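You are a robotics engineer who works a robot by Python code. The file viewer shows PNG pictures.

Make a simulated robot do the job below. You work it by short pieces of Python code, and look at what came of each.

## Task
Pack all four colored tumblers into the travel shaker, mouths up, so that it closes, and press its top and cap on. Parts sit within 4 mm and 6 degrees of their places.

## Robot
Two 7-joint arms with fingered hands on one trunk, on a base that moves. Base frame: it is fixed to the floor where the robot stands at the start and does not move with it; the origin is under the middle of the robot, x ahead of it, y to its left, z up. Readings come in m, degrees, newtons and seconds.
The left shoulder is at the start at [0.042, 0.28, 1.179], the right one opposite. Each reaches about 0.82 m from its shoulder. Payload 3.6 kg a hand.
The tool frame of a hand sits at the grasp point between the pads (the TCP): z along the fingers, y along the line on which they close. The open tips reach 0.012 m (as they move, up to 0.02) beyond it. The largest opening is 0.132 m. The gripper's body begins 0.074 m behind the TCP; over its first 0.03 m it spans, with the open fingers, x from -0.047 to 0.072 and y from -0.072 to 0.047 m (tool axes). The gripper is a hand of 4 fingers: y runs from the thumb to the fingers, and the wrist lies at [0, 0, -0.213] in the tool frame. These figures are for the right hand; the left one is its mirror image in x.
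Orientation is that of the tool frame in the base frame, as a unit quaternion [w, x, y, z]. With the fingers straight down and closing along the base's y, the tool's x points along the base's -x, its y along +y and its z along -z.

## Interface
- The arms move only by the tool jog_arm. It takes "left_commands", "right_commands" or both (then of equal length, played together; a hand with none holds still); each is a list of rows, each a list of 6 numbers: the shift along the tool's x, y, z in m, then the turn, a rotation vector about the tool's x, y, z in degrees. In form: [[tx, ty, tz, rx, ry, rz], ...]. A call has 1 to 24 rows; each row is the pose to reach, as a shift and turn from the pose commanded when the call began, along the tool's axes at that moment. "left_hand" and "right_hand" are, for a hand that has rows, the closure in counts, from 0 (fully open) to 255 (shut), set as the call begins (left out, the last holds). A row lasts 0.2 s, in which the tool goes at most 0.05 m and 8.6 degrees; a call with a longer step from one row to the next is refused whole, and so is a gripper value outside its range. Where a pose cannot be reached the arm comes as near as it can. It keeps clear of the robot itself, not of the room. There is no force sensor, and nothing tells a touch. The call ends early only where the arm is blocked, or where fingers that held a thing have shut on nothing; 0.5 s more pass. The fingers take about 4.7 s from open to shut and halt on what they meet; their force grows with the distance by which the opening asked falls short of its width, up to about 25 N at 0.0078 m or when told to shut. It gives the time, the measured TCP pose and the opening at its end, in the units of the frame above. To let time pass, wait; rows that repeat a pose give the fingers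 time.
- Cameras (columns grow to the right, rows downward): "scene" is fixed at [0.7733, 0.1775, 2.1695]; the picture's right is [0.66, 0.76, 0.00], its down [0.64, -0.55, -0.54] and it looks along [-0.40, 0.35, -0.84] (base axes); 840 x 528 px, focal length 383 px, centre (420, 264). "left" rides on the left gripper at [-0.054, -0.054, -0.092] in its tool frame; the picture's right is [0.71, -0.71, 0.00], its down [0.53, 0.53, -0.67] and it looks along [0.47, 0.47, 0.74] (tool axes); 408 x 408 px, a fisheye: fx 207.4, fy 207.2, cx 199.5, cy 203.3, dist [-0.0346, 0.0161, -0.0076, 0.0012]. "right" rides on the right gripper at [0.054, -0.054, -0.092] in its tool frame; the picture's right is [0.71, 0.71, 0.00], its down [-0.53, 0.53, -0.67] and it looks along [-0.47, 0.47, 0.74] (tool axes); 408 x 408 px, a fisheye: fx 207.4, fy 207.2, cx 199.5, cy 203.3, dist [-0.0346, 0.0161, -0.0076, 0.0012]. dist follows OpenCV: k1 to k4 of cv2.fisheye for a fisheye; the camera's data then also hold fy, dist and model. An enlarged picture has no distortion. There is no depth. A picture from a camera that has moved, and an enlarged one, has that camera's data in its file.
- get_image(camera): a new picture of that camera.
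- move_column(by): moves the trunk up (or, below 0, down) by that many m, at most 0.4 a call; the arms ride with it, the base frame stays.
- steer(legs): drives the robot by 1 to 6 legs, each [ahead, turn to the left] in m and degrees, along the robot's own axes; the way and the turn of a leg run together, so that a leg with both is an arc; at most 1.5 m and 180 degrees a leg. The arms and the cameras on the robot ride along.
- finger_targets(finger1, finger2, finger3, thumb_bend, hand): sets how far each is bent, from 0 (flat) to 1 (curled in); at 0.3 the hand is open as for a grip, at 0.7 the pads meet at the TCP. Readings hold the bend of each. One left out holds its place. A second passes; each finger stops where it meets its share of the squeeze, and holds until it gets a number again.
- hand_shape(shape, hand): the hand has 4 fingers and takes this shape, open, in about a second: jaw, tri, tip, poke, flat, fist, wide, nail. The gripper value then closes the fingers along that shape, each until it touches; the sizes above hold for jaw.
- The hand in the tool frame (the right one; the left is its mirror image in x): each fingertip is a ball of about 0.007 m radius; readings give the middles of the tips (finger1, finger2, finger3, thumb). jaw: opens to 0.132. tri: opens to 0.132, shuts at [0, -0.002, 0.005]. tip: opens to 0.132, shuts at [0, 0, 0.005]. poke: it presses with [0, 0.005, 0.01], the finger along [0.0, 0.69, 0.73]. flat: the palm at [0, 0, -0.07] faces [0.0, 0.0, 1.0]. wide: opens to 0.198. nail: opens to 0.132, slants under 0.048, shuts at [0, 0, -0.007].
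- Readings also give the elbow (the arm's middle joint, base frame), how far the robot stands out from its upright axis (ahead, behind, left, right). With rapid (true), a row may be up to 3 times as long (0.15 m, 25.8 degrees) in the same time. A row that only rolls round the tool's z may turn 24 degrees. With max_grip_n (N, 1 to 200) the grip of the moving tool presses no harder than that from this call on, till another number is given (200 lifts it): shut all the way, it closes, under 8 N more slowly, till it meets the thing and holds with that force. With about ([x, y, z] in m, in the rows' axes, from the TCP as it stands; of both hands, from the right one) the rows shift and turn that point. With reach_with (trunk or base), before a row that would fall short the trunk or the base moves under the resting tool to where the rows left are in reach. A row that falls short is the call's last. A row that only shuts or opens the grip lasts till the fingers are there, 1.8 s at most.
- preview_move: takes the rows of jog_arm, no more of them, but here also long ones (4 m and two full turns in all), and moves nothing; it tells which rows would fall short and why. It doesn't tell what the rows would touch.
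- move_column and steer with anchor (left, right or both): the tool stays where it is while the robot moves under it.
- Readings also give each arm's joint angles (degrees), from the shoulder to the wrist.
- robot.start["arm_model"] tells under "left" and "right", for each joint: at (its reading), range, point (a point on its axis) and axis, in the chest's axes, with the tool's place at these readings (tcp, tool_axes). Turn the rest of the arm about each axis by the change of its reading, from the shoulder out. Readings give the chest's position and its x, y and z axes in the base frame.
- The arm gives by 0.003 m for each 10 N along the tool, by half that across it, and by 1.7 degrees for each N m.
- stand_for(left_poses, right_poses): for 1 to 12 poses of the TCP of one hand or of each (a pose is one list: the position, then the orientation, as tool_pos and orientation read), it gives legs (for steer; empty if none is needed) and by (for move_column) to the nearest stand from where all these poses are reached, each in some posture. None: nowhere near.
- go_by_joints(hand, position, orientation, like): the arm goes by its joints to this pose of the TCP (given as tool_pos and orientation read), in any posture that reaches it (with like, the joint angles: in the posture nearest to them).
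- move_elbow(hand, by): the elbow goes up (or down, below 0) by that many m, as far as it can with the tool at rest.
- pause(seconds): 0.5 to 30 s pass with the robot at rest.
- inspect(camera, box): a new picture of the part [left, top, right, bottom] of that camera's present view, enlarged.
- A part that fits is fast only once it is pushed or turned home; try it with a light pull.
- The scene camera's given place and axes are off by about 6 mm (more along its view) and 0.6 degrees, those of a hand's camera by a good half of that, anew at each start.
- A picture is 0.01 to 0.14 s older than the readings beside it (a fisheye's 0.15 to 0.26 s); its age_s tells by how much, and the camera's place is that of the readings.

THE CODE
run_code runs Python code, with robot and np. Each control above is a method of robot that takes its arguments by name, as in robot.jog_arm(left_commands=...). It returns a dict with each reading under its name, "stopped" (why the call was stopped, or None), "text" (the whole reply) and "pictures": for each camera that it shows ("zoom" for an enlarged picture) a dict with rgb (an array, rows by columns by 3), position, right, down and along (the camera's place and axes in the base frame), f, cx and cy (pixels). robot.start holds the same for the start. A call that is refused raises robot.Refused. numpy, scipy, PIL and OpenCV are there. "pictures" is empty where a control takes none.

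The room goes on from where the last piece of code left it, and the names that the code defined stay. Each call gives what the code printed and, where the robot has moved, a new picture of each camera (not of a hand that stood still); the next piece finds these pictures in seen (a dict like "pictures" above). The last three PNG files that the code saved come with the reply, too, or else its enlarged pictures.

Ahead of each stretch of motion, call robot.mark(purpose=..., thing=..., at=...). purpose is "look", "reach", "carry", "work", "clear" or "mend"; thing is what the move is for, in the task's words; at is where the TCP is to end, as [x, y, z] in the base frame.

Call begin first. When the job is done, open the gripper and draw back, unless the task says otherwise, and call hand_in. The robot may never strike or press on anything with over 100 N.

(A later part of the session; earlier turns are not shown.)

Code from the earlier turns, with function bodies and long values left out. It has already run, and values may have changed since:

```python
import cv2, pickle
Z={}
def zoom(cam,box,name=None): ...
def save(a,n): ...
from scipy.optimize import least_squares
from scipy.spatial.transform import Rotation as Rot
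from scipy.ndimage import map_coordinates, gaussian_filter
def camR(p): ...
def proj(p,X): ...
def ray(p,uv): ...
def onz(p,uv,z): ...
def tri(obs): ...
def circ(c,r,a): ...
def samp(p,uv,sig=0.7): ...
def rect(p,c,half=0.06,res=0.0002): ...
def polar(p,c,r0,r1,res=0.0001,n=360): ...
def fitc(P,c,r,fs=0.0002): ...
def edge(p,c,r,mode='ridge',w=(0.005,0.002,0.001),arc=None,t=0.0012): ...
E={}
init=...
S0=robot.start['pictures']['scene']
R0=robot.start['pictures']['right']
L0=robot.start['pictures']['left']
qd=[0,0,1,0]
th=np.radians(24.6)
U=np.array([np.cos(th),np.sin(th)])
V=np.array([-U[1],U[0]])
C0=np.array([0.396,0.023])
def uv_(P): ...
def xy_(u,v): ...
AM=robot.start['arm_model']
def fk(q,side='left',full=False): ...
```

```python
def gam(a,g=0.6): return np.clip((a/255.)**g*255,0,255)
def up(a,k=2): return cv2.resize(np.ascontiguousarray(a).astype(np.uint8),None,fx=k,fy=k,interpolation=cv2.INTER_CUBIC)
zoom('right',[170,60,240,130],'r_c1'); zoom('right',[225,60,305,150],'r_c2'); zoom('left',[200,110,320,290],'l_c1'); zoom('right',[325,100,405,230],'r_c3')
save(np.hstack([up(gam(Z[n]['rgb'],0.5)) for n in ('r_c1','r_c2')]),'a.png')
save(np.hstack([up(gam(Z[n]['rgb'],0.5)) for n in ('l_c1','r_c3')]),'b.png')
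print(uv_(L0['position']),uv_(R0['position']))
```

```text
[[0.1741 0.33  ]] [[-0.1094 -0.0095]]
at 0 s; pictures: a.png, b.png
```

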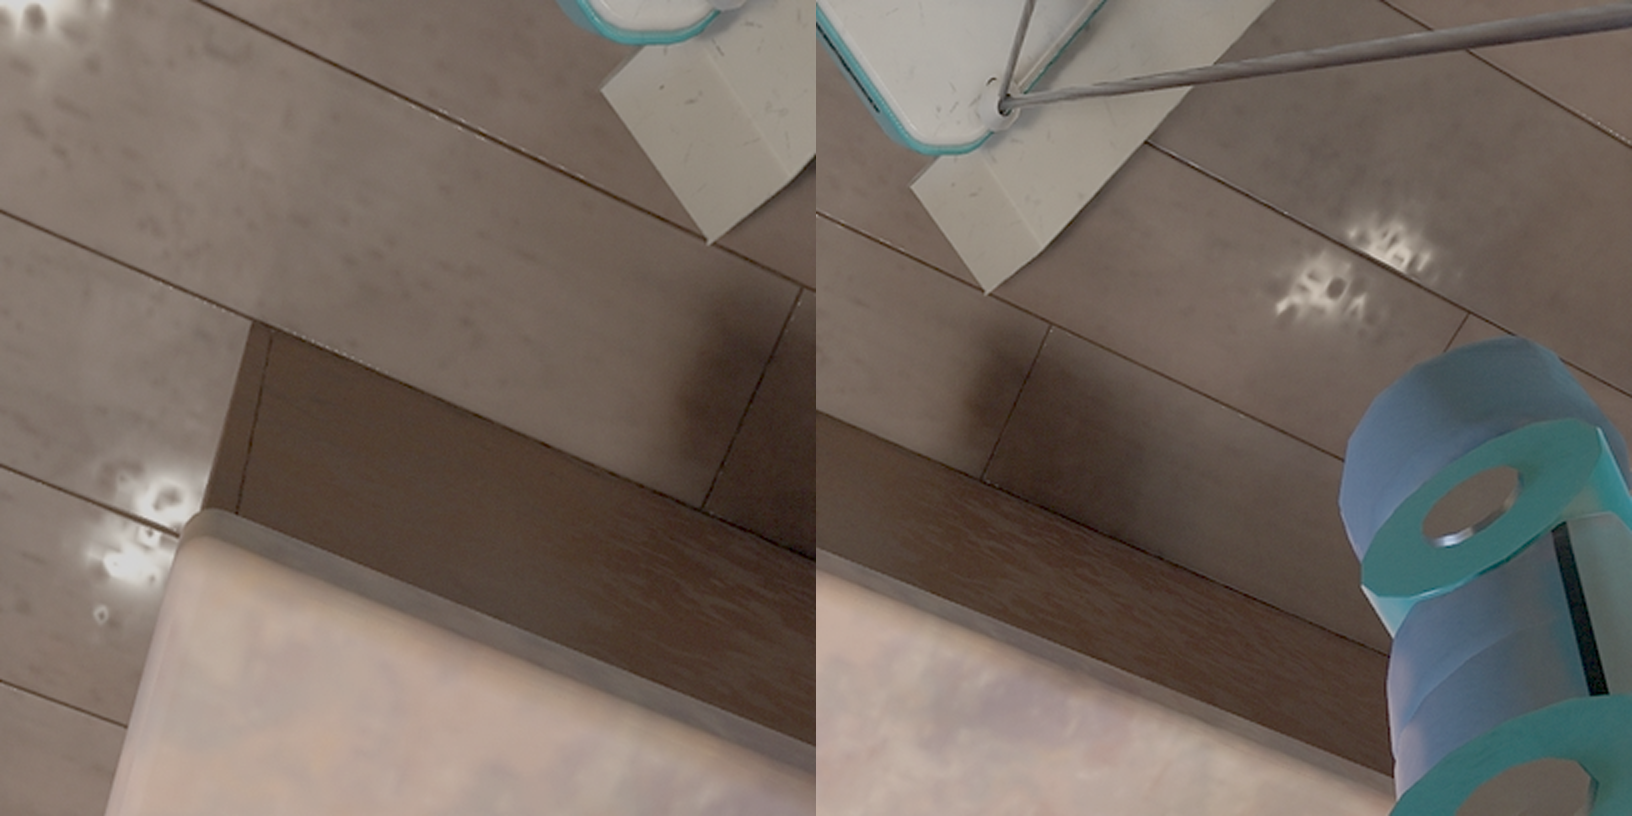

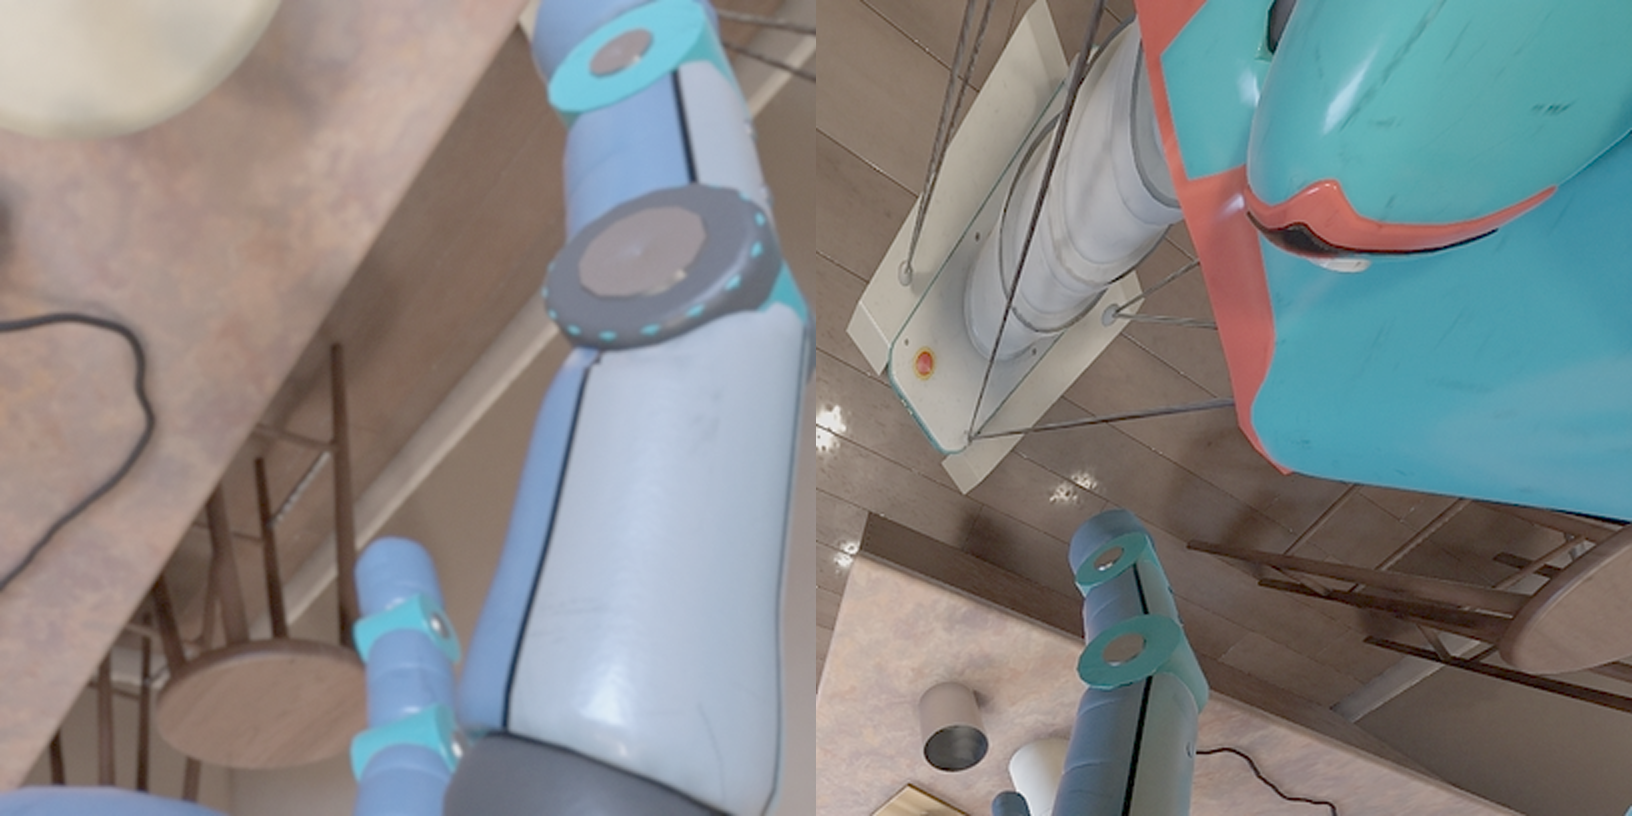

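```python
print('foot',uv_(onz(Z['r_c1'],[(125,161),(352,256)],0)),uv_(onz(Z['r_c2'],[(85,241),(280,325)],0)),uv_(onz(Z['r_c3'],[(25,256),(258,355)],0)))
print('edge',uv_(onz(Z['r_c1'],[(102,267),(400,386)],0.91)),uv_(onz(Z['r_c2'],[(5,286),(270,398)],0.91)))
print('stool feet',uv_(onz(Z['r_c3'],[(186,272),(222,291),(274,320)],0)),uv_(onz(S0,[(356,264)],0)))
def hfit(p,c,r,uvs):
    # height at which pixels lie on a circle of radius r about axis c
    s=least_squares(lambda z:np.hypot(*(onz(p,uvs,z[0])[:,:2]-c[:2]).T)-r,[c[2]-0.08]); return round(s.x[0],4),np.round(s.fun*1000,1)
print('body',hfit(Z['s_body'],E['body','rim','s_body']['c'],0.0399,[(430,474),(594,315),(545,425),(350,450)]),hfit(Z['r_body'],E['body','rim','r_body']['c'],0.0409,[(180,57),(125,68),(235,71),(92,93)]))
print('blue',hfit(Z['s_blue'],E['blue','rim','s_blue']['c'],0.0368,[(410,464),(330,440),(490,437)]),hfit(Z['r_by'],E['blue','rim','r_by']['c'],0.0368,[(290,58),(245,70),(330,68)]))
print('yellow',hfit(Z['s_yellow'],E['yellow','rim','s_yellow']['c'],0.0337,[(390,458),(244,290),(290,405)]),hfit(Z['r_by'],E['yellow','rim','r_by']['c'],0.0337,[(112,133),(80,141),(150,142)]))
print('red',hfit(Z['s_red'],E['red','rim','s_red']['c'],0.03085,[(390,436),(256,295),(295,390)]))
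print('green',hfit(Z['s_green'],E['green','rim','s_green']['c'],0.02815,[(400,435),(294,330),(470,407)]))
print('floors',hfit(Z['s_body'],E['body','rim','s_body']['c'],0.0386,[(452,161),(380,181),(530,187),(296,310)]),hfit(Z['s_blue'],E['blue','rim','s_blue']['c'],0.0355,[(397,171),(320,197),(475,197)]),hfit(Z['s_yellow'],E['yellow','rim','s_yellow']['c'],0.0324,[(372,158),(310,175),(440,180)]))
```

```text
foot [[ 0.0923 -0.0072]
 [ 0.0885  0.3276]] [[0.0879 0.3314]
 [0.0867 0.8161]] [[ 0.0969 -0.0127]
 [ 0.0846  2.2732]]
edge [[-0.008  -0.0063]
 [-0.0081  0.1406]] [[-0.0085  0.0583]
 [-0.0046  0.2709]]
stool feet [[-0.1913  1.0274]
 [-0.1915  1.3769]
 [-0.1836  1.9931]] [[-0.5523  1.0569]]
body (np.float64(0.9095), array([-0. , -0.1, -0.1,  0.4])) (np.float64(0.9072), array([-0.1,  0.4,  0. , -0.3]))
blue (np.float64(0.9292), array([-0.1,  0.4, -0.6])) (np.float64(0.926), array([ 0.2, -0.8,  0.6]))
yellow (np.float64(0.9325), array([-0.2,  0.7, -0.4])) (np.float64(0.9286), array([ 0.4, -0.9,  0.3]))
red (np.float64(0.9256), array([-0.7,  0.8, -0.1]))
green (np.float64(0.926), array([ 0.2,  0.5, -1. ]))
floors (np.float64(0.9147), array([ 0.3, -0. , -0.2, -0.2])) (np.float64(0.9251), array([ 0.2,  0.4, -0.4])) (np.float64(0.9268), array([ 0.3,  0.5, -0.3]))
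at 0 s; pictures: none, as the robot has not moved
```

```python
RNG=np.array(AM['left']['range'])
def Rdown(yaw): return Rot.from_euler('z',yaw,degrees=True).as_matrix()@np.diag([-1.,1,-1])
CA0=np.array(robot.start['chest axes']).T
def ik(Pc,Ac,q0,w=0.0,iters=60):
    q=np.array(q0,float); mid=RNG.mean(1); half=(RNG[:,1]-RNG[:,0])/2
    for it in range(iters):
        P,A,pts,axs=fk(q,full=True)
        e=np.r_[Pc-P,0.3*Rot.from_matrix(Ac@A.T).as_rotvec()]
        J=np.r_[np.cross(axs,P-pts).T,0.3*axs.T]
        Ji=J.T@np.linalg.inv(J@J.T+1e-4*np.eye(6))
        dq=Ji@e
        if w and it<iters-8:
            g=-((q-mid)/half)**5; g[6]=0; dq+=(np.eye(7)-Ji@J)@(w*g)
        elif np.linalg.norm(e)<1e-5: break
        dq*=min(1,0.25/(np.abs(dq).max()+1e-9))
        q=np.clip(q+np.degrees(dq),RNG[:,0],RNG[:,1])
    return q,np.linalg.norm(e),np.linalg.svd(J)[1][-1],pts[3]
def tochest(P,A,st):
    Rb=Rot.from_euler('z',st[2],degrees=True).as_matrix(); Rc=Rb@CA0; pc=np.array([st[0],st[1],0])+Rb@np.array([0.006,0,1.1687+st[3]])
    return Rc.T@(np.array(P)-pc),Rc.T@A
T=dict(bodyH=[0.445,0.23,1.14],bodyL=[0.445,0.23,1.0],blueL=[0.65,0.41,1.01],yelH=[0.783,0.385,1.14],yelL=[0.783,0.385,1.01],redL=[0.765,0.48,1.01],topL=[0.72,0.57,1.0],greenH=[0.61,0.565,1.14],capL=[0.632,0.486,0.94])
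for (u,v,h,dz) in [(-0.27,0.45,-90,0.12),(-0.27,0.45,-90,0.2),(-0.28,0.38,-90,0.16),(-0.29,0.45,-97,0.16)]:
    st=[*xy_(u,v),h+24.6,dz]; print(u,v,h,dz); q=AM['left']['at']
    for n,P in T.items():
        q,e,sv,el=ik(*tochest(P,Rdown(st[2]+(0 if 'body' in n else 40)),st),q,w=0.5)
        print('  ',n,np.round(q),round(e,4),round(sv,3),np.round(el,2))
```

```text
-0.27 0.45 -90 0.12
   bodyH [  7. 116.  -4. 134. -70.  74. -49.] 0.0 0.015 [0.05 0.56 0.14]
   bodyL [-52. 135.  19. 129. -88.  36. -38.] 0.0 0.066 [0.14 0.52 0.16]
   blueL [-41.  75.  34.  99. -98.  85. -61.] 0.0 0.114 [-0.08  0.58 -0.04]
   yelH [ 23. 107. -40.  58. -66.  84. -86.] 0.0 0.049 [0.06 0.58 0.08]
   yelL [ 24.  98. -56.  58. -63.  67. -86.] 0.0 0.068 [0.07 0.59 0.03]
   redL [   5.  108.  -58.   63.  -41.   57. -101.] 0.0 0.069 [0.04 0.59 0.08]
   topL [  -4.  116.  -74.   72.  -13.   45. -125.] 0.0 0.074 [0.03 0.58 0.11]
   greenH [   7.  147.  -88.  105.   -9.   44. -130.] 0.0128 0.121 [0.   0.48 0.25]
   capL [ -2. 117. -69. 100. -42.  24. -92.] 0.0 0.046 [0.03 0.57 0.12]
-0.27 0.45 -90 0.2
   bodyH [ 23. 102. -32. 137. -89.  74. -42.] 0.0 0.072 [0.07 0.59 0.06]
   bodyL [  27.   87.  -59.  128. -114.   64.  -37.] 0.0 0.107 [ 0.1   0.59 -0.02]
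   blueL [  5. 110. -61.  96. -65.  35. -67.] 0.0 0.065 [0.04 0.58 0.08]
   yelH [ 27. 103. -55.  60. -62.  72. -86.] 0.0 0.067 [0.06 0.59 0.06]
   yelL [ 25.  88. -61.  49. -63.  61. -90.] 0.0 0.06 [ 0.09  0.59 -0.02]
   redL [   6.   96.  -58.   56.  -48.   53. -101.] 0.0 0.067 [0.05 0.59 0.01]
   topL [  -7.  103.  -68.   65.  -21.   41. -121.] 0.0 0.073 [0.02 0.59 0.05]
   greenH [  -1.  138.  -86.  106.   -1.   32. -136.] 0.0 0.091 [0.02 0.51 0.21]
   capL [ -5. 103. -65.  91. -57.  22. -81.] 0.0 0.043 [0.03 0.59 0.05]
-0.28 0.38 -90 0.16
   bodyH [ 36. 129. -49. 144. -77.  57. -52.] 0.0428 0.079 [-0.01  0.54  0.18]
   bodyL [  -3.   99.  -31.  141. -113.   61.  -36.] 0.0 0.072 [0.04 0.59 0.04]
   blueL [  3. 122. -72. 103. -42.  26. -91.] 0.0 0.054 [0.03 0.56 0.14]
   yelH [ 11. 117. -57.  67. -43.  66. -97.] 0.0 0.068 [0.03 0.57 0.12]
   yelL [  8. 102. -57.  62. -50.  55. -95.] 0.0 0.073 [0.05 0.59 0.04]
   redL [  -3.  107.  -66.   63.  -25.   48. -116.] 0.0 0.072 [0.03 0.59 0.07]
   topL [ -12.  109.  -79.   67.    3.   42. -142.] 0.0 0.07 [0.02 0.59 0.08]
   greenH [ -15.  141.  -93.  103.   26.   42. -167.] 0.0 0.103 [0.05 0.5  0.22]
   capL [  -9.  112.  -75.   97.  -15.   16. -122.] 0.0 0.032 [0.02 0.58 0.09]
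-0.29 0.45 -97 0.16
   bodyH [ 40. 128. -57. 141. -75.  58. -62.] 0.0 0.089 [-0.01  0.54  0.17]
   bodyL [   6.  106.  -43.  134. -106.   52.  -45.] 0.0 0.085 [0.04 0.59 0.07]
   blueL [   2.  121.  -74.   97.  -31.   29. -103.] 0.0 0.058 [0.03 0.57 0.14]
   yelH [   8.  113.  -57.   54.  -39.   70. -106.] 0.0 0.053 [0.04 0.58 0.1 ]
   yelL [   8.   98.  -58.   49.  -45.   60. -106.] 0.0 0.056 [0.05 0.59 0.02]
   redL [  -6.  103.  -67.   53.  -19.   53. -124.] 0.0 0.061 [0.02 0.59 0.05]
   topL [ -15.  106.  -81.   60.   10.   47. -149.] 0.0 0.07 [0.01 0.59 0.06]
   greenH [ -17.  138.  -95.   99.   30.   45. -171.] 0.0 0.102 [0.05 0.51 0.21]
   capL [ -10.  111.  -77.   91.   -5.   20. -133.] 0.0 0.037 [0.02 0.58 0.09]
at 0 s; pictures: none, as the robot has not moved
```

```python
def simdrive(legs,st=(0,0,0)):
    x,y,h=st; out=[]
    for a,t in legs:
        for i in range(50):
            h+=t/100; x+=a/50*np.cos(np.radians(h)); y+=a/50*np.sin(np.radians(h)); h+=t/100; out.append((x,y,h))
    return np.array(out)
def body_pts(s,pts):
    c,sn=np.cos(np.radians(s[2])),np.sin(np.radians(s[2])); pts=np.array(pts)
    return uv_(np.c_[s[0]+c*pts[:,0]-sn*pts[:,1],s[1]+sn*pts[:,0]+c*pts[:,1]])
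def track(q,st,path):
    for n,P,yaw in path:
        Pc,Ac=tochest(P,Rdown(yaw),st); P0,A0=fk(q); rv=Rot.from_matrix(Ac@A0.T).as_rotvec(); msv=9
        for s in np.linspace(0,1,21)[1:]:
            q,e,sv,el=ik(P0+(Pc-P0)*s,Rot.from_rotvec(rv*s).as_matrix()@A0,q); msv=min(msv,sv)
        print('  ',n,np.round(q),round(e,4),round(msv,3),np.round(el,2))
for legs in ([[0.08,-88],[-0.25,0],[-0.10,42]],):
    tr=simdrive(legs,(-0.001,-0.003,0.2)); s=tr[-1]
    print(s,uv_(s[:2]),s[2]-24.6)
    print('corner u',max(body_pts(t,[(.26,.21),(-.26,.21),(.26,-.21),(-.26,-.21)])[:,0].max() for t in tr),'elbow u',min(body_pts(t,[(.338,-.232),(0.04,-0.28)])[:,0].min() for t in tr))
    for dz in (0.15,0.21):
        print(dz)
        track(AM['left']['at'],[*s,dz],[(n,T[n],-35 if 'body' in n else -20) for n in ('blueL','bodyH','bodyL','yelH','yelL','bodyH','redL','greenH','topL','capL','bodyH')])
d=ray(S0,(85,312))[0]; t=(-0.80-uv_(S0['position'])[0,0])/(d[:2]@U); P=S0['position']+t*d; print('door handle',uv_(P),P[2])
```

```text
[  0.0031   0.2866 -45.8   ] [[-0.2475  0.4032]] -70.39999999999978
corner u 0.04335106627866671 elbow u -0.6884459597230078
0.15
   blueL [ 21.  90. -38.  99. -91.  71. -50.] 0.0 0.078 [0.09 0.59 0.  ]
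   bodyH [ 54.  68. -40. 130. -90. 103.  -9.] 0.0 0.107 [ 0.22  0.53 -0.02]
   bodyL [  40.   62.  -52.  125. -112.   91.  -14.] 0.0 0.132 [ 0.2   0.53 -0.09]
   yelH [ 55.  77. -42.  57. -96.  96. -73.] 0.0 0.072 [0.19 0.55 0.01]
   yelL [ 45.  70. -44.  52. -98.  82. -75.] 0.0 0.067 [ 0.19  0.54 -0.05]
   bodyH [ 55.  69. -41. 130. -89. 102.  -9.] 0.0 0.078 [ 0.22  0.53 -0.02]
   redL [ 30.  82. -40.  62. -89.  77. -80.] 0.0 0.076 [ 0.12  0.58 -0.03]
   greenH [ 12. 136. -56. 108. -45.  48. -89.] 0.0 0.07 [0.01 0.52 0.21]
   topL [ 12.  97. -43.  73. -72.  62. -85.] 0.0 0.078 [0.06 0.59 0.02]
   capL [ 11.  95. -47.  97. -90.  52. -56.] 0.0 0.082 [0.06 0.59 0.01]
   bodyH [ 55.  69. -42. 130. -89. 101.  -9.] 0.0 0.095 [ 0.22  0.53 -0.02]
0.21
   blueL [ 20.  83. -41.  94. -98.  67. -50.] 0.0 0.079 [ 0.09  0.59 -0.04]
   bodyH [  47.   66.  -44.  129. -100.   98.  -11.] 0.0 0.11 [ 0.21  0.53 -0.06]
   bodyL [  35.   58.  -55.  119. -120.   86.  -17.] 0.0 0.135 [ 0.19  0.52 -0.13]
   yelH [ 49.  75. -43.  57. -96.  89. -74.] 0.0 0.072 [ 0.19  0.55 -0.02]
   yelL [ 44.  63. -46.  44. -99.  76. -79.] 0.0 0.055 [ 0.21  0.53 -0.08]
   bodyH [ 48.  66. -45. 129. -99.  97. -11.] 0.0 0.07 [ 0.21  0.53 -0.05]
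   redL [ 30.  75. -42.  55. -91.  72. -82.] 0.0 0.07 [ 0.14  0.57 -0.06]
   greenH [  2. 130. -52. 108. -49.  40. -85.] 0.0 0.072 [0.03 0.54 0.18]
   topL [ 11.  88. -42.  67. -78.  60. -86.] 0.0 0.073 [ 0.07  0.59 -0.02]
   capL [ 10.  85. -47.  90. -96.  51. -57.] 0.0 0.081 [ 0.07  0.59 -0.04]
   bodyH [  48.   66.  -45.  129. -100.   97.  -11.] 0.0 0.091 [ 0.21  0.53 -0.05]
door handle [[-0.8     0.0189]] 1.0391124785864907
at 0 s; pictures: none, as the robot has not moved
```

```python
def show(r,keys=('stopped','time_s','left_tool_pos','left_orientation','left_opening','left_bend','left_fingertips','left_joint angles')):
    for k in keys: print(k,r.get(k))
legs=[[0.07,-88],[-0.26,0],[-0.10,42]]
s=simdrive(legs,(-0.001,-0.003,0.2))[-1]; print(s,uv_(s[:2]))
at=[*xy_(*body_pts(s,[(0.362,0.449)])[0]),1.157]
robot.mark(purpose='reach',thing='blue tumbler',at=[float(a) for a in at])
r=robot.move_column(by=0.18,anchor='left'); print(r['text'])
if r['stopped'] is None and r['left_tool_pos'][2]>1.15:
    r=robot.steer(legs=legs); print(r['text'])
```

```text
[ -0.0038   0.3029 -45.8   ] [[-0.247   0.4209]]
time_s: 3.2
left_tool_pos: [0.3623, 0.4494, 1.1552]
left_orientation: [-0.001, 0.0, 1.0, 0.0]
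left_opening: 0.1319
left_shape: jaw
left_bend: [0.3, 0.3, 0.3, 0.3]
left_fingertips: [[-0.0722, -0.0001, 0.0048], [0.0003, 0.0729, 0.0046], [0.0732, -0.0006, 0.0052], [0.0002, -0.0732, 0.0049]]
left_joint angles: [33.5, 91.8, -31.8, 115.3, -86.2, 88.3, -56.2]
left_elbow: [0.1052, 0.5849, 1.3777]
right_tool_pos: [0.3548, 0.0251, 1.3944]
right_orientation: [-0.001, 0.001, 1.0, 0.0]
right_opening: 0.1317
right_shape: jaw
right_bend: [0.3, 0.3, 0.3, 0.3]
right_fingertips: [[0.0724, 0.0001, 0.0051], [0.0005, 0.0725, 0.0047], [-0.0725, -0.0012, 0.0049], [-0.0006, -0.0728, 0.005]]
right_joint angles: [107.3, 19.7, -48.9, 81.7, 105.2, -115.2, 1.6]
right_elbow: [0.3316, -0.2349, 1.4777]
trunk travel left (down, up): [-0.626, 0.05]
robot x, y, heading: [-0.001, -0.0033, 0.2]
stands out: [0.443, 0.26, 0.653, 0.343]
chest position: [0.0009, 0.0001, 1.3489]
chest axes: [[1.0, 0.0, -0.0013], [0.0, 1.0, -0.0001], [0.0013, 0.0001, 1.0]]
time_s: 11.3
left_tool_pos: [0.5911, 0.3667, 1.1563]
left_orientation: [-0.001, 0.39, 0.921, 0.001]
left_opening: 0.1319
left_shape: jaw
left_bend: [0.3, 0.3, 0.3, 0.3]
left_fingertips: [[-0.0722, -0.0001, 0.0048], [0.0003, 0.0729, 0.0046], [0.0732, -0.0006, 0.0052], [0.0002, -0.0732, 0.0049]]
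left_joint angles: [33.5, 92.0, -31.7, 115.3, -86.0, 88.3, -56.3]
left_elbow: [0.5108, 0.6466, 1.3775]
right_tool_pos: [0.2798, 0.0765, 1.3946]
right_orientation: [-0.001, 0.391, 0.92, 0.0]
right_opening: 0.1317
right_shape: jaw
right_bend: [0.3, 0.3, 0.3, 0.3]
right_fingertips: [[0.0724, 0.0001, 0.0051], [0.0005, 0.0725, 0.0047], [-0.0725, -0.0012, 0.0049], [-0.0006, -0.0728, 0.005]]
right_joint angles: [107.3, 19.7, -48.8, 81.7, 105.3, -115.3, 1.6]
right_elbow: [0.0774, -0.0901, 1.4763]
trunk travel left (down, up): [-0.626, 0.049]
robot x, y, heading: [0.0176, 0.3146, -45.8]
stands out: [0.443, 0.257, 0.653, 0.343]
chest position: [0.0172, 0.3128, 1.3495]
chest axes: [[0.6946, -0.7194, -0.0017], [0.7194, 0.6946, -0.0002], [0.0013, -0.001, 1.0]]
at 11 s; pictures: scene, right, left
```

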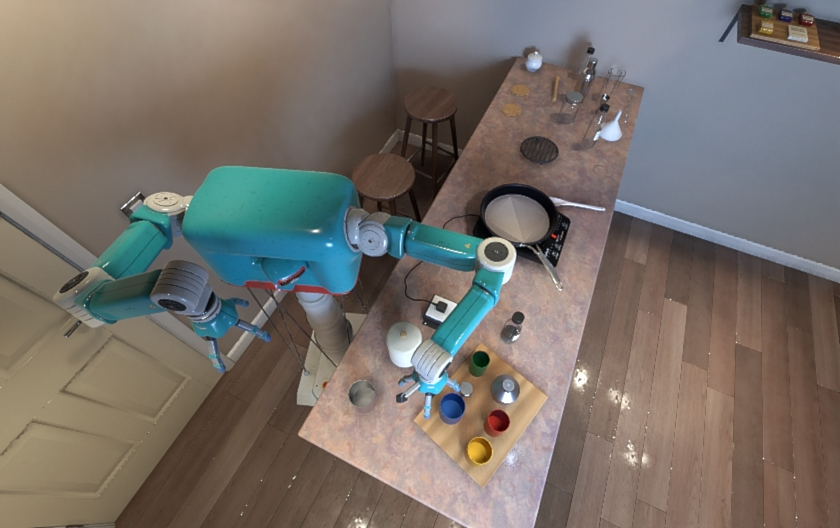

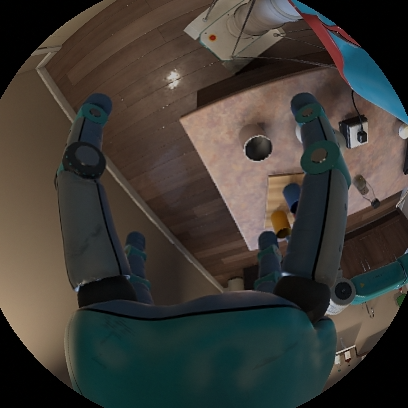

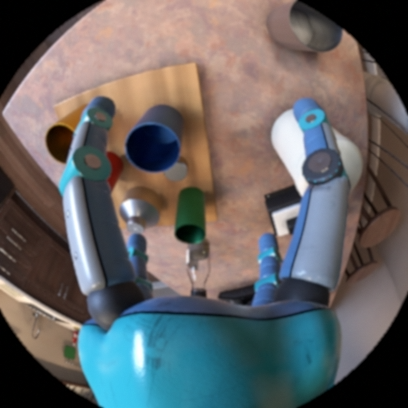

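```python
def q2R(q): return Rot.from_quat([q[1],q[2],q[3],q[0]]).as_matrix()
last=r
VIEWS=[]
def newview():
    g=robot.get_image(camera='left'); p=g['pictures']['left']
    VIEWS.append(dict(p=p,P=np.array(last['left_tool_pos']),A=q2R(last['left_orientation']),tips=np.array(last['left_fingertips']),r=last))
    v=VIEWS[-1]; print('view',len(VIEWS)-1,'cam in tool',v['A'].T@(p['position']-v['P']))
    return p
def autozoom(cam,p,pts,name,m=4,minsz=60):
    uv=proj(p,pts); a=uv.min(0)-m; b=uv.max(0)+m; c=(a+b)/2; h=np.maximum((b-a)/2,minsz/2 if cam!='scene' else 20)
    H,W=p['rgb'].shape[:2]
    box=[max(0,c[0]-h[0]),max(0,c[1]-h[1]),min(W,c[0]+h[0]),min(H,c[1]+h[1])]
    z=zoom(cam,box,name); z['cam']=cam; z['view']=len(VIEWS)-1; return z
AA=np.linspace(0,2*np.pi,36,endpoint=False)
def cylpts(c,r,z0): return np.r_[circ(c,r,AA),circ([c[0],c[1],z0],r,AA)]
G=dict(body=[np.array([0.4454,0.2304,0.998]),0.040,0.908],blue=[np.array([0.6506,0.4098,1.015]),0.0368,0.922],yellow=[np.array([0.7835,0.3849,1.018]),0.0337,0.922],red=[np.array([0.765,0.48,1.02]),0.031,0.922],green=[np.array([0.61,0.565,1.023]),0.028,0.922],cap=[np.array([0.632,0.487,0.948]),0.0215,0.922],top=[onz(Z['s_top'],(462,205),1.02)[0],0.043,0.922])
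print(G['top'])
p=newview()
for n in ('blue','green','body','cap','top','yellow'):
    autozoom('left',p,cylpts(*G[n]),'v0_'+n); print(n,Z['v0_'+n]['f'])
save(np.hstack([up(gam(Z['v0_'+n]['rgb'],0.8)) for n in ('blue','green')]),'a.png')
save(np.hstack([up(gam(Z['v0_'+n]['rgb'],0.8)) for n in ('body','cap')]),'b.png')
save(np.hstack([up(gam(Z['v0_'+n]['rgb'],0.8)) for n in ('top','yellow')]),'c.png')
```

```text
[array([0.7154, 0.5746, 1.02  ]), 0.043, 0.922]
view 0 cam in tool [-0.0549 -0.0536 -0.0915]
blue 893.4
green 1233.6
body 233.7
cap 1318.7
top 1054.5
yellow 618.6
at 11 s; pictures: a.png, b.png, c.png
```

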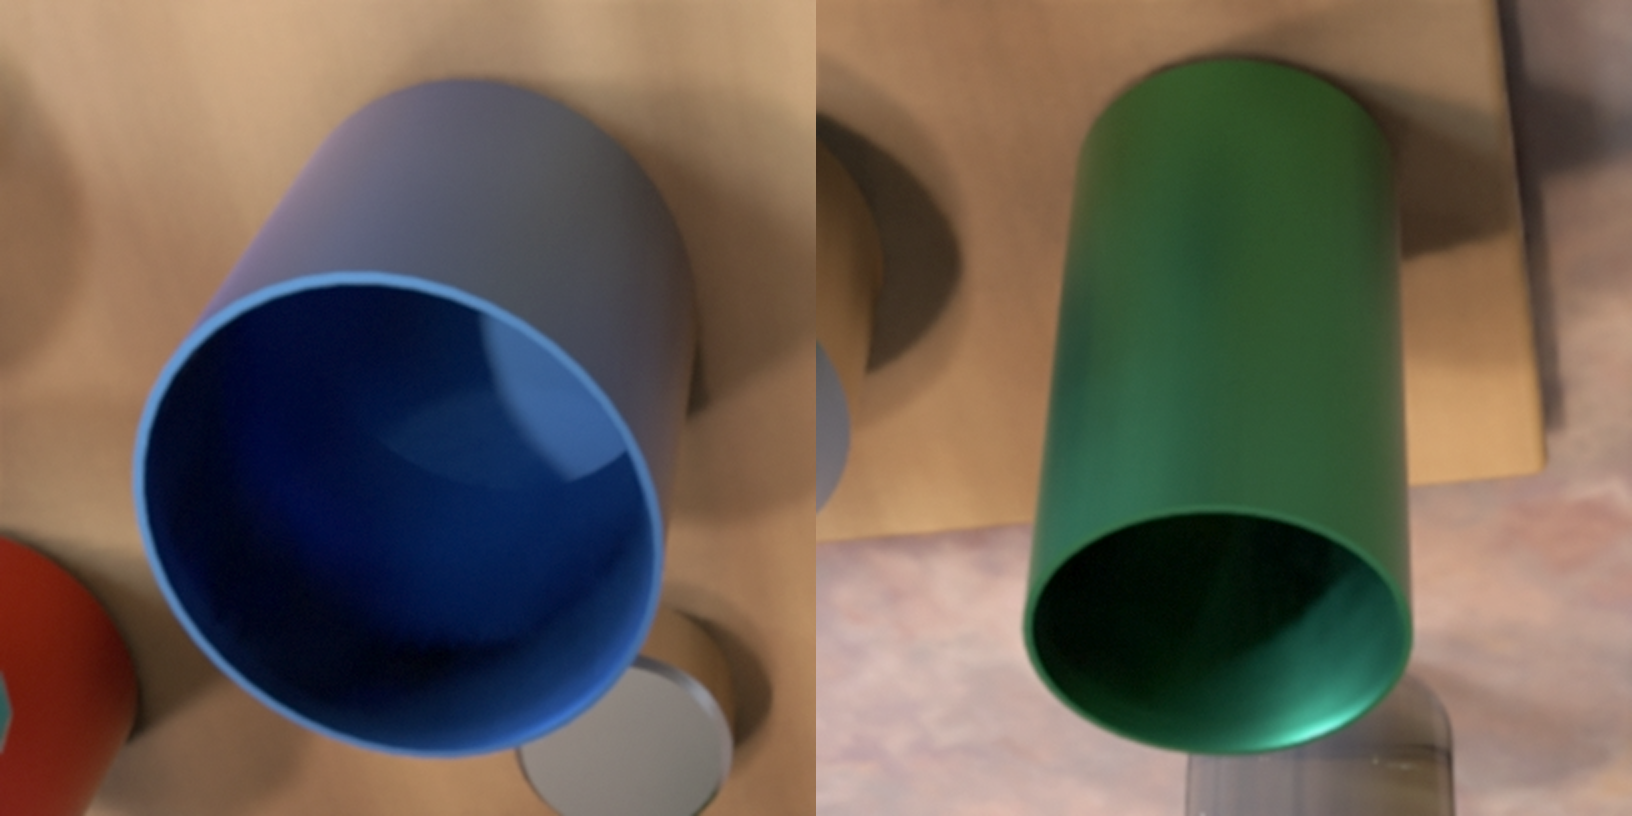

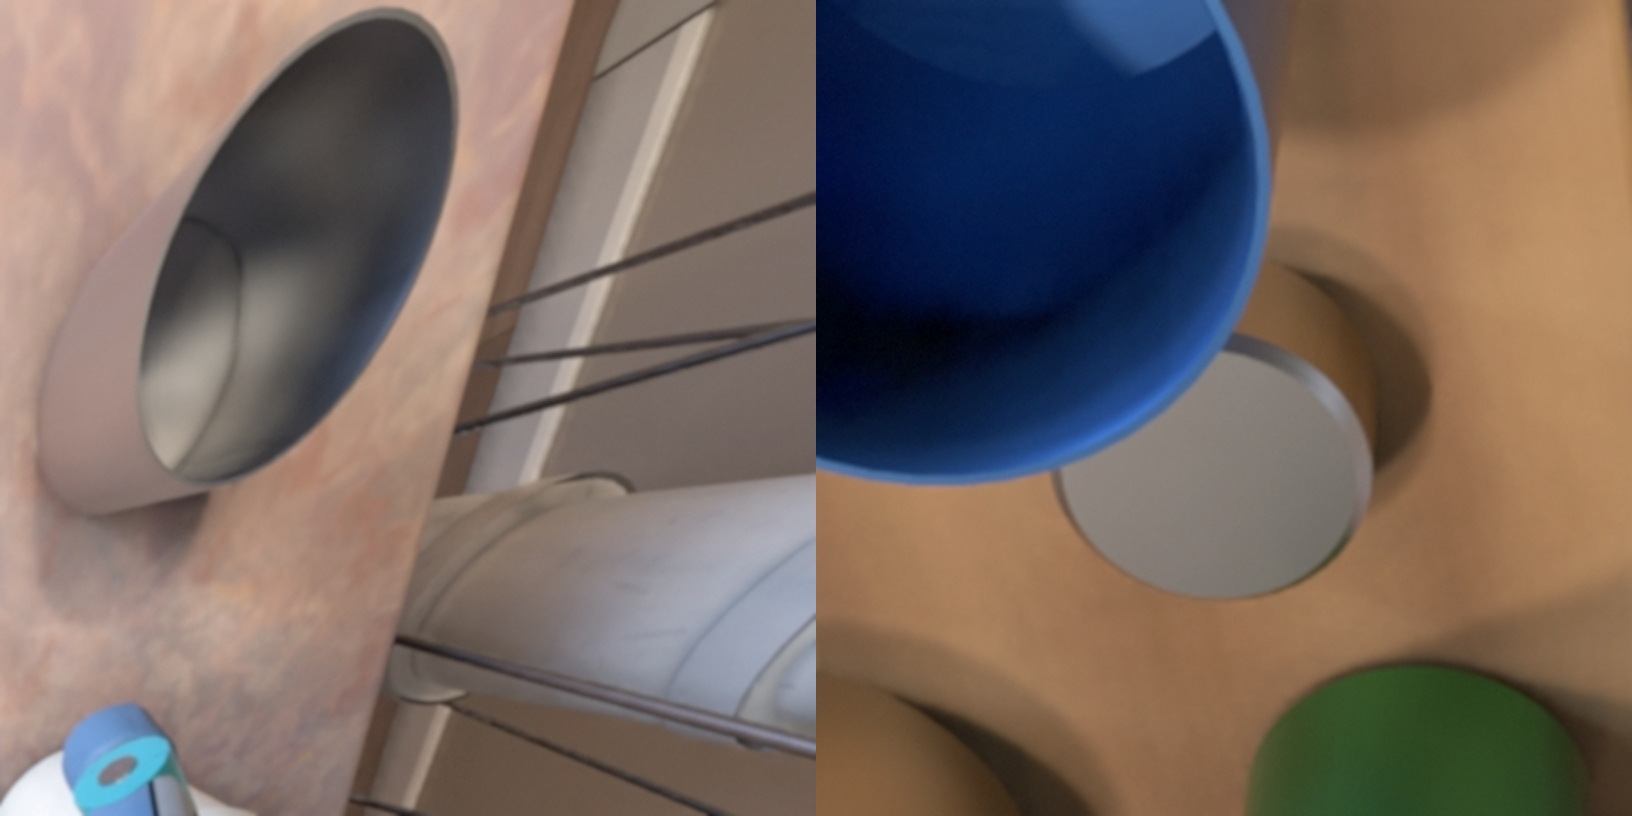

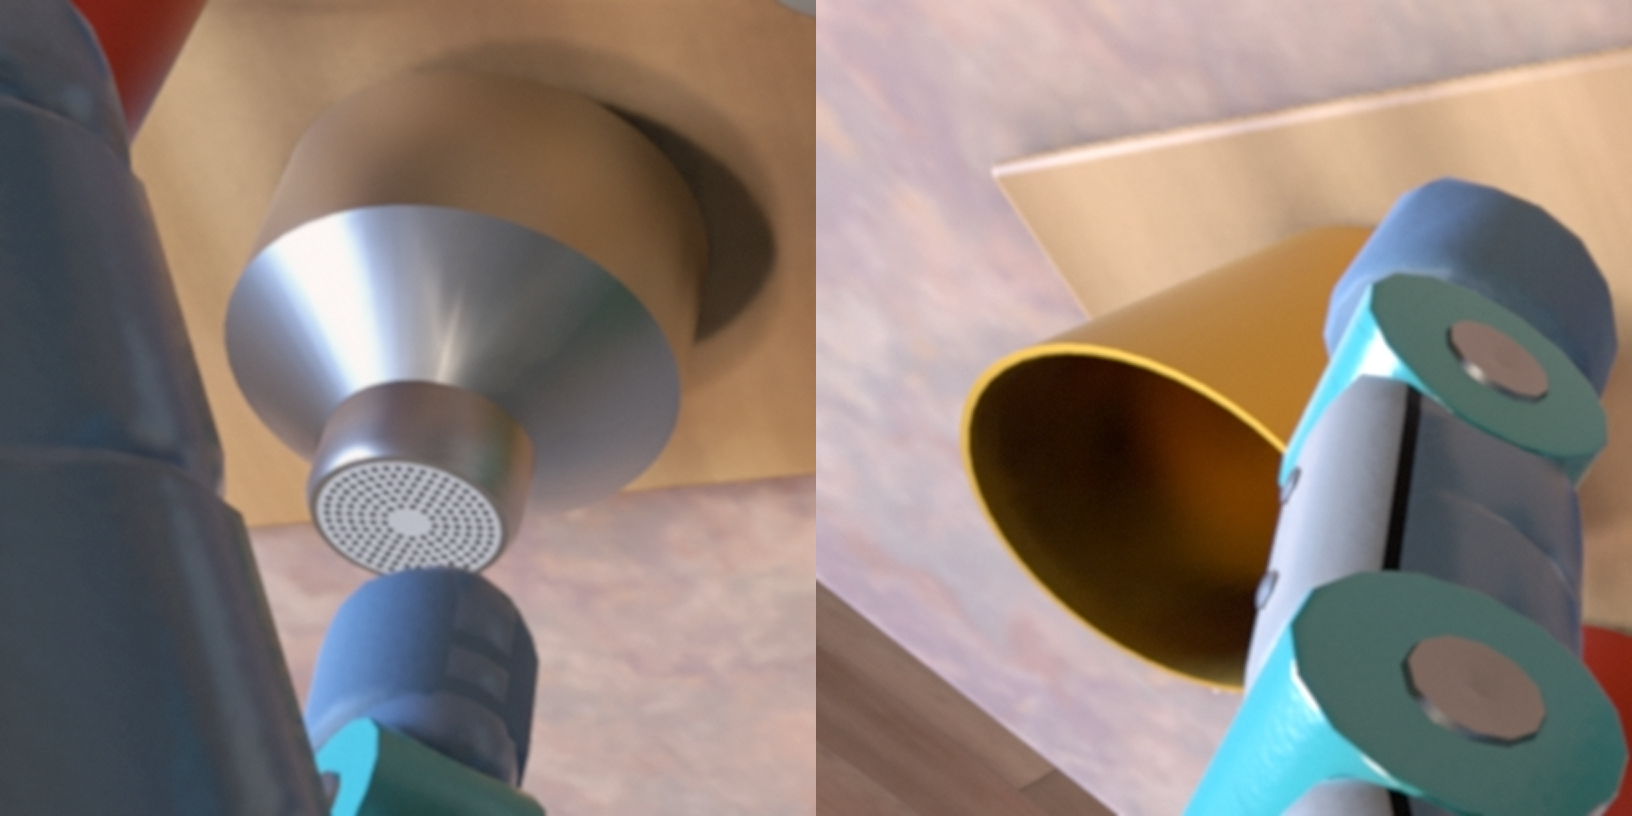

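```python
def arcmask(a,arc):
    if arc is None: return np.ones(len(a),bool)
    mm=np.zeros(len(a),bool)
    for a0,a1 in np.atleast_2d(arc): mm|=((np.degrees(a)-a0)%360)<=((a1-a0)%360)
    return mm
def edge2(p,c,r,mode='up',w=(0.0015,0.0007),arc=None,tol=0.00025,sm=2):
    c=np.array(c,float); H,W=p['rgb'].shape[:2]; n=180; a=np.linspace(0,2*np.pi,n,endpoint=False); base=np.full(n,r)
    B=np.c_[np.ones(n),np.cos(a),np.sin(a),np.cos(2*a),np.sin(2*a)]; co=np.array([r,0,0,0,0.])
    for ww in w:
        ds=np.arange(-ww-0.0006,ww+0.0006,0.00005)
        I=np.stack([samp(p,proj(p,circ(c,base+d,a))) for d in ds]); Gy=I.sum(-1)
        if mode=='any': S=np.linalg.norm(np.gradient(gaussian_filter(I,(sm+1,1,0)),axis=0),axis=-1)
        else: S=np.gradient(gaussian_filter(Gy,(sm,0.5)),axis=0)*(1 if mode=='up' else -1)
        S[np.abs(ds)>ww]=-1e9; rr=base+ds[S.argmax(0)]
        uv=proj(p,circ(c,rr,a)); m=(uv[:,0]>2)&(uv[:,1]>2)&(uv[:,0]<W-3)&(uv[:,1]<H-3)&arcmask(a,arc)
        for fs in (0.0006,0.00015):
            co=least_squares(lambda q:np.r_[B[m]@q-rr[m],np.repeat(q[3:]*0.05,20)],co,loss='cauchy',f_scale=fs,x_scale=0.001).x
        base=B@co
    ok=m&(np.abs(base-rr)<tol); P=circ(c,rr,a)[ok]; q,res=fitc(P,c,r,0.001)
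    return dict(p=p,uv=uv[ok],c=np.array([q[0],q[1],c[2]]),r=q[2],frac=ok.sum()/max(1,m.sum()),sd=res.std())
def fromclicks(p,uvs,z):
    P=onz(p,uvs,z); A=np.c_[2*P[:,0],2*P[:,1],np.ones(len(P))]; s=np.linalg.lstsq(A,(P[:,:2]**2).sum(1),rcond=None)[0]
    return np.array([s[0],s[1],z]),np.sqrt(s[2]+s[0]**2+s[1]**2)
def draw(p,uvs_list=(),curves=(),k=2,g=0.8):
    im=up(gam(p['rgb'],g),k).copy()
    for uvs in uvs_list:
        for u,v in uvs: cv2.circle(im,(int((u+.5)*k),int((v+.5)*k)),1,(255,0,255),-1)
    for X in curves:
        for u,v in proj(p,X):
            if abs(u)<3000 and abs(v)<3000: cv2.circle(im,(int((u+.5)*k),int((v+.5)*k)),1,(0,255,255),-1)
    return im
OBS={}
def addobs(o,f,n,c,r,mode='up',**kw):
    e=edge2(Z[n],c,r,mode,**kw); OBS[o,f,n]=e; print(o,f,n,e['c'],round(e['r'],5),round(e['frac'],2),round(e['sd']*1000,2)); return e
def clk(l,off=0): return [((u-off)/2,v/2) for u,v in l]
for n in Z:
    if n[:2]=='s_': Z[n]['cam']='scene'; Z[n]['view']=None
    if n[:2]=='r_': Z[n]['cam']='right'; Z[n]['view']='r0'
    if n[:2]=='l_': Z[n]['cam']='left'; Z[n]['view']='l0'
RIN=dict(body=0.03865,blue=0.0355,yellow=0.0324,red=0.0296,green=0.0269)
for (o,f,n),e in E.items(): addobs(o,'in',n,e['c'],RIN[o]+(0.0008 if n=='r_body' else 0),w=(0.002,0.001,0.0006))
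addobs('blue','in','v0_blue',*fromclicks(Z['v0_blue'],clk([(147,470),(360,284),(652,540),(440,745)]),1.015))
addobs('green','in','v0_green',*fromclicks(Z['v0_green'],clk([(1033,630),(1215,512),(1402,635),(1220,747)],816),1.023))
addobs('body','in','v0_body',*fromclicks(Z['v0_body'],clk([(141,400),(385,17),(453,110),(200,480),(200,185)]),0.998))
addobs('yellow','in','v0_yellow',*fromclicks(Z['v0_yellow'],clk([(970,435),(1060,355),(1250,428),(1100,625),(1230,686)],816),1.018))
addobs('cap','top','s_cap',*fromclicks(Z['s_cap'],[(349,250),(424,178),(503,260),(432,333)],0.948),'any',w=(0.0007,0.0005))
addobs('cap','top','v0_cap',*fromclicks(Z['v0_cap'],clk([(1060,480),(1230,350),(1357,480),(1220,597)],816),0.948),'any',w=(0.0007,0.0005))
addobs('cap','top','l_g',*fromclicks(Z['l_g'],clk([(1137,175),(1165,132),(1307,325),(1280,365),(1262,215)],816),0.948),'down',w=(0.001,0.0005))
addobs('top','sh','s_top',*fromclicks(Z['s_top'],[(267,225),(415,77),(601,265),(455,416)],0.97),'any',w=(0.001,0.0005))
addobs('top','sh','v0_top',*fromclicks(Z['v0_top'],clk([(225,330),(410,205),(681,390),(600,499),(290,455)]),0.97),'any',w=(0.001,0.0005))
addobs('top','str','s_top',*fromclicks(Z['s_top'],[(398,200),(458,139),(529,210),(468,271)],1.02),'down',w=(0.0007,0.0005))
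addobs('top','str','v0_top',*fromclicks(Z['v0_top'],clk([(316,512),(400,461),(502,533),(465,573)]),1.02),'down',w=(0.0007,0.0005))
def sheet(names,fn,cur={}):
    ims=[]
    for n in names:
        im=draw(Z[n],[e['uv'] for k,e in OBS.items() if k[2]==n],cur.get(n,()))
        if im.shape[1]>im.shape[0]: im=im[:,312:1368]
        ims.append(cv2.resize(im,(600,600),interpolation=cv2.INTER_AREA))
    while len(ims)%3: ims.append(ims[0]*0)
    save(np.vstack([np.hstack(ims[i:i+3]) for i in range(0,len(ims),3)]),fn)
sheet(['v0_blue','v0_green','v0_body','v0_yellow','v0_cap','v0_top'],'a.png')
sheet(['s_red','s_green','s_top','s_cap','r_body','l_g'],'b.png')
```

```text
body in s_body [0.4431 0.2325 0.998 ] 0.03866 0.99 0.11
body in r_body [0.4488 0.2312 0.998 ] 0.03935 0.79 0.22
blue in s_blue [0.6494 0.4107 1.015 ] 0.0355 1.0 0.06
blue in r_by [0.6522 0.4097 1.015 ] 0.0353 0.75 0.26
yellow in s_yellow [0.7829 0.3854 1.02  ] 0.0324 1.0 0.04
yellow in r_by [0.7837 0.3836 1.02  ] 0.03186 0.67 0.31
green in s_green [0.6078 0.5686 1.023 ] 0.02653 0.94 0.06
green in l_g [0.6116 0.563  1.023 ] 0.0264 0.77 0.27
red in s_red [0.7645 0.4801 1.022 ] 0.02945 1.0 0.05
blue in v0_blue [0.6531 0.4064 1.015 ] 0.03526 0.88 0.08
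green in v0_green [0.6112 0.5652 1.023 ] 0.02728 0.71 0.28
body in v0_body [0.4479 0.2274 0.998 ] 0.0393 0.63 0.39
yellow in v0_yellow [0.7863 0.3824 1.018 ] 0.03229 0.73 0.09
cap top s_cap [0.6322 0.4924 0.948 ] 0.01996 0.98 0.04
cap top v0_cap [0.6356 0.4867 0.948 ] 0.01976 0.77 0.05
cap top l_g [0.6338 0.4867 0.948 ] 0.01987 0.99 0.1
top sh s_top [0.7143 0.5791 0.97  ] 0.0427 1.0 0.09
top sh v0_top [0.7143 0.5702 0.97  ] 0.0418 0.87 0.07
top str s_top [0.7153 0.5746 1.02  ] 0.0157 1.0 0.04
top str v0_top [0.7072 0.5541 1.02  ] 0.01471 0.89 0.16
at 11 s; pictures: a.png, b.png
```

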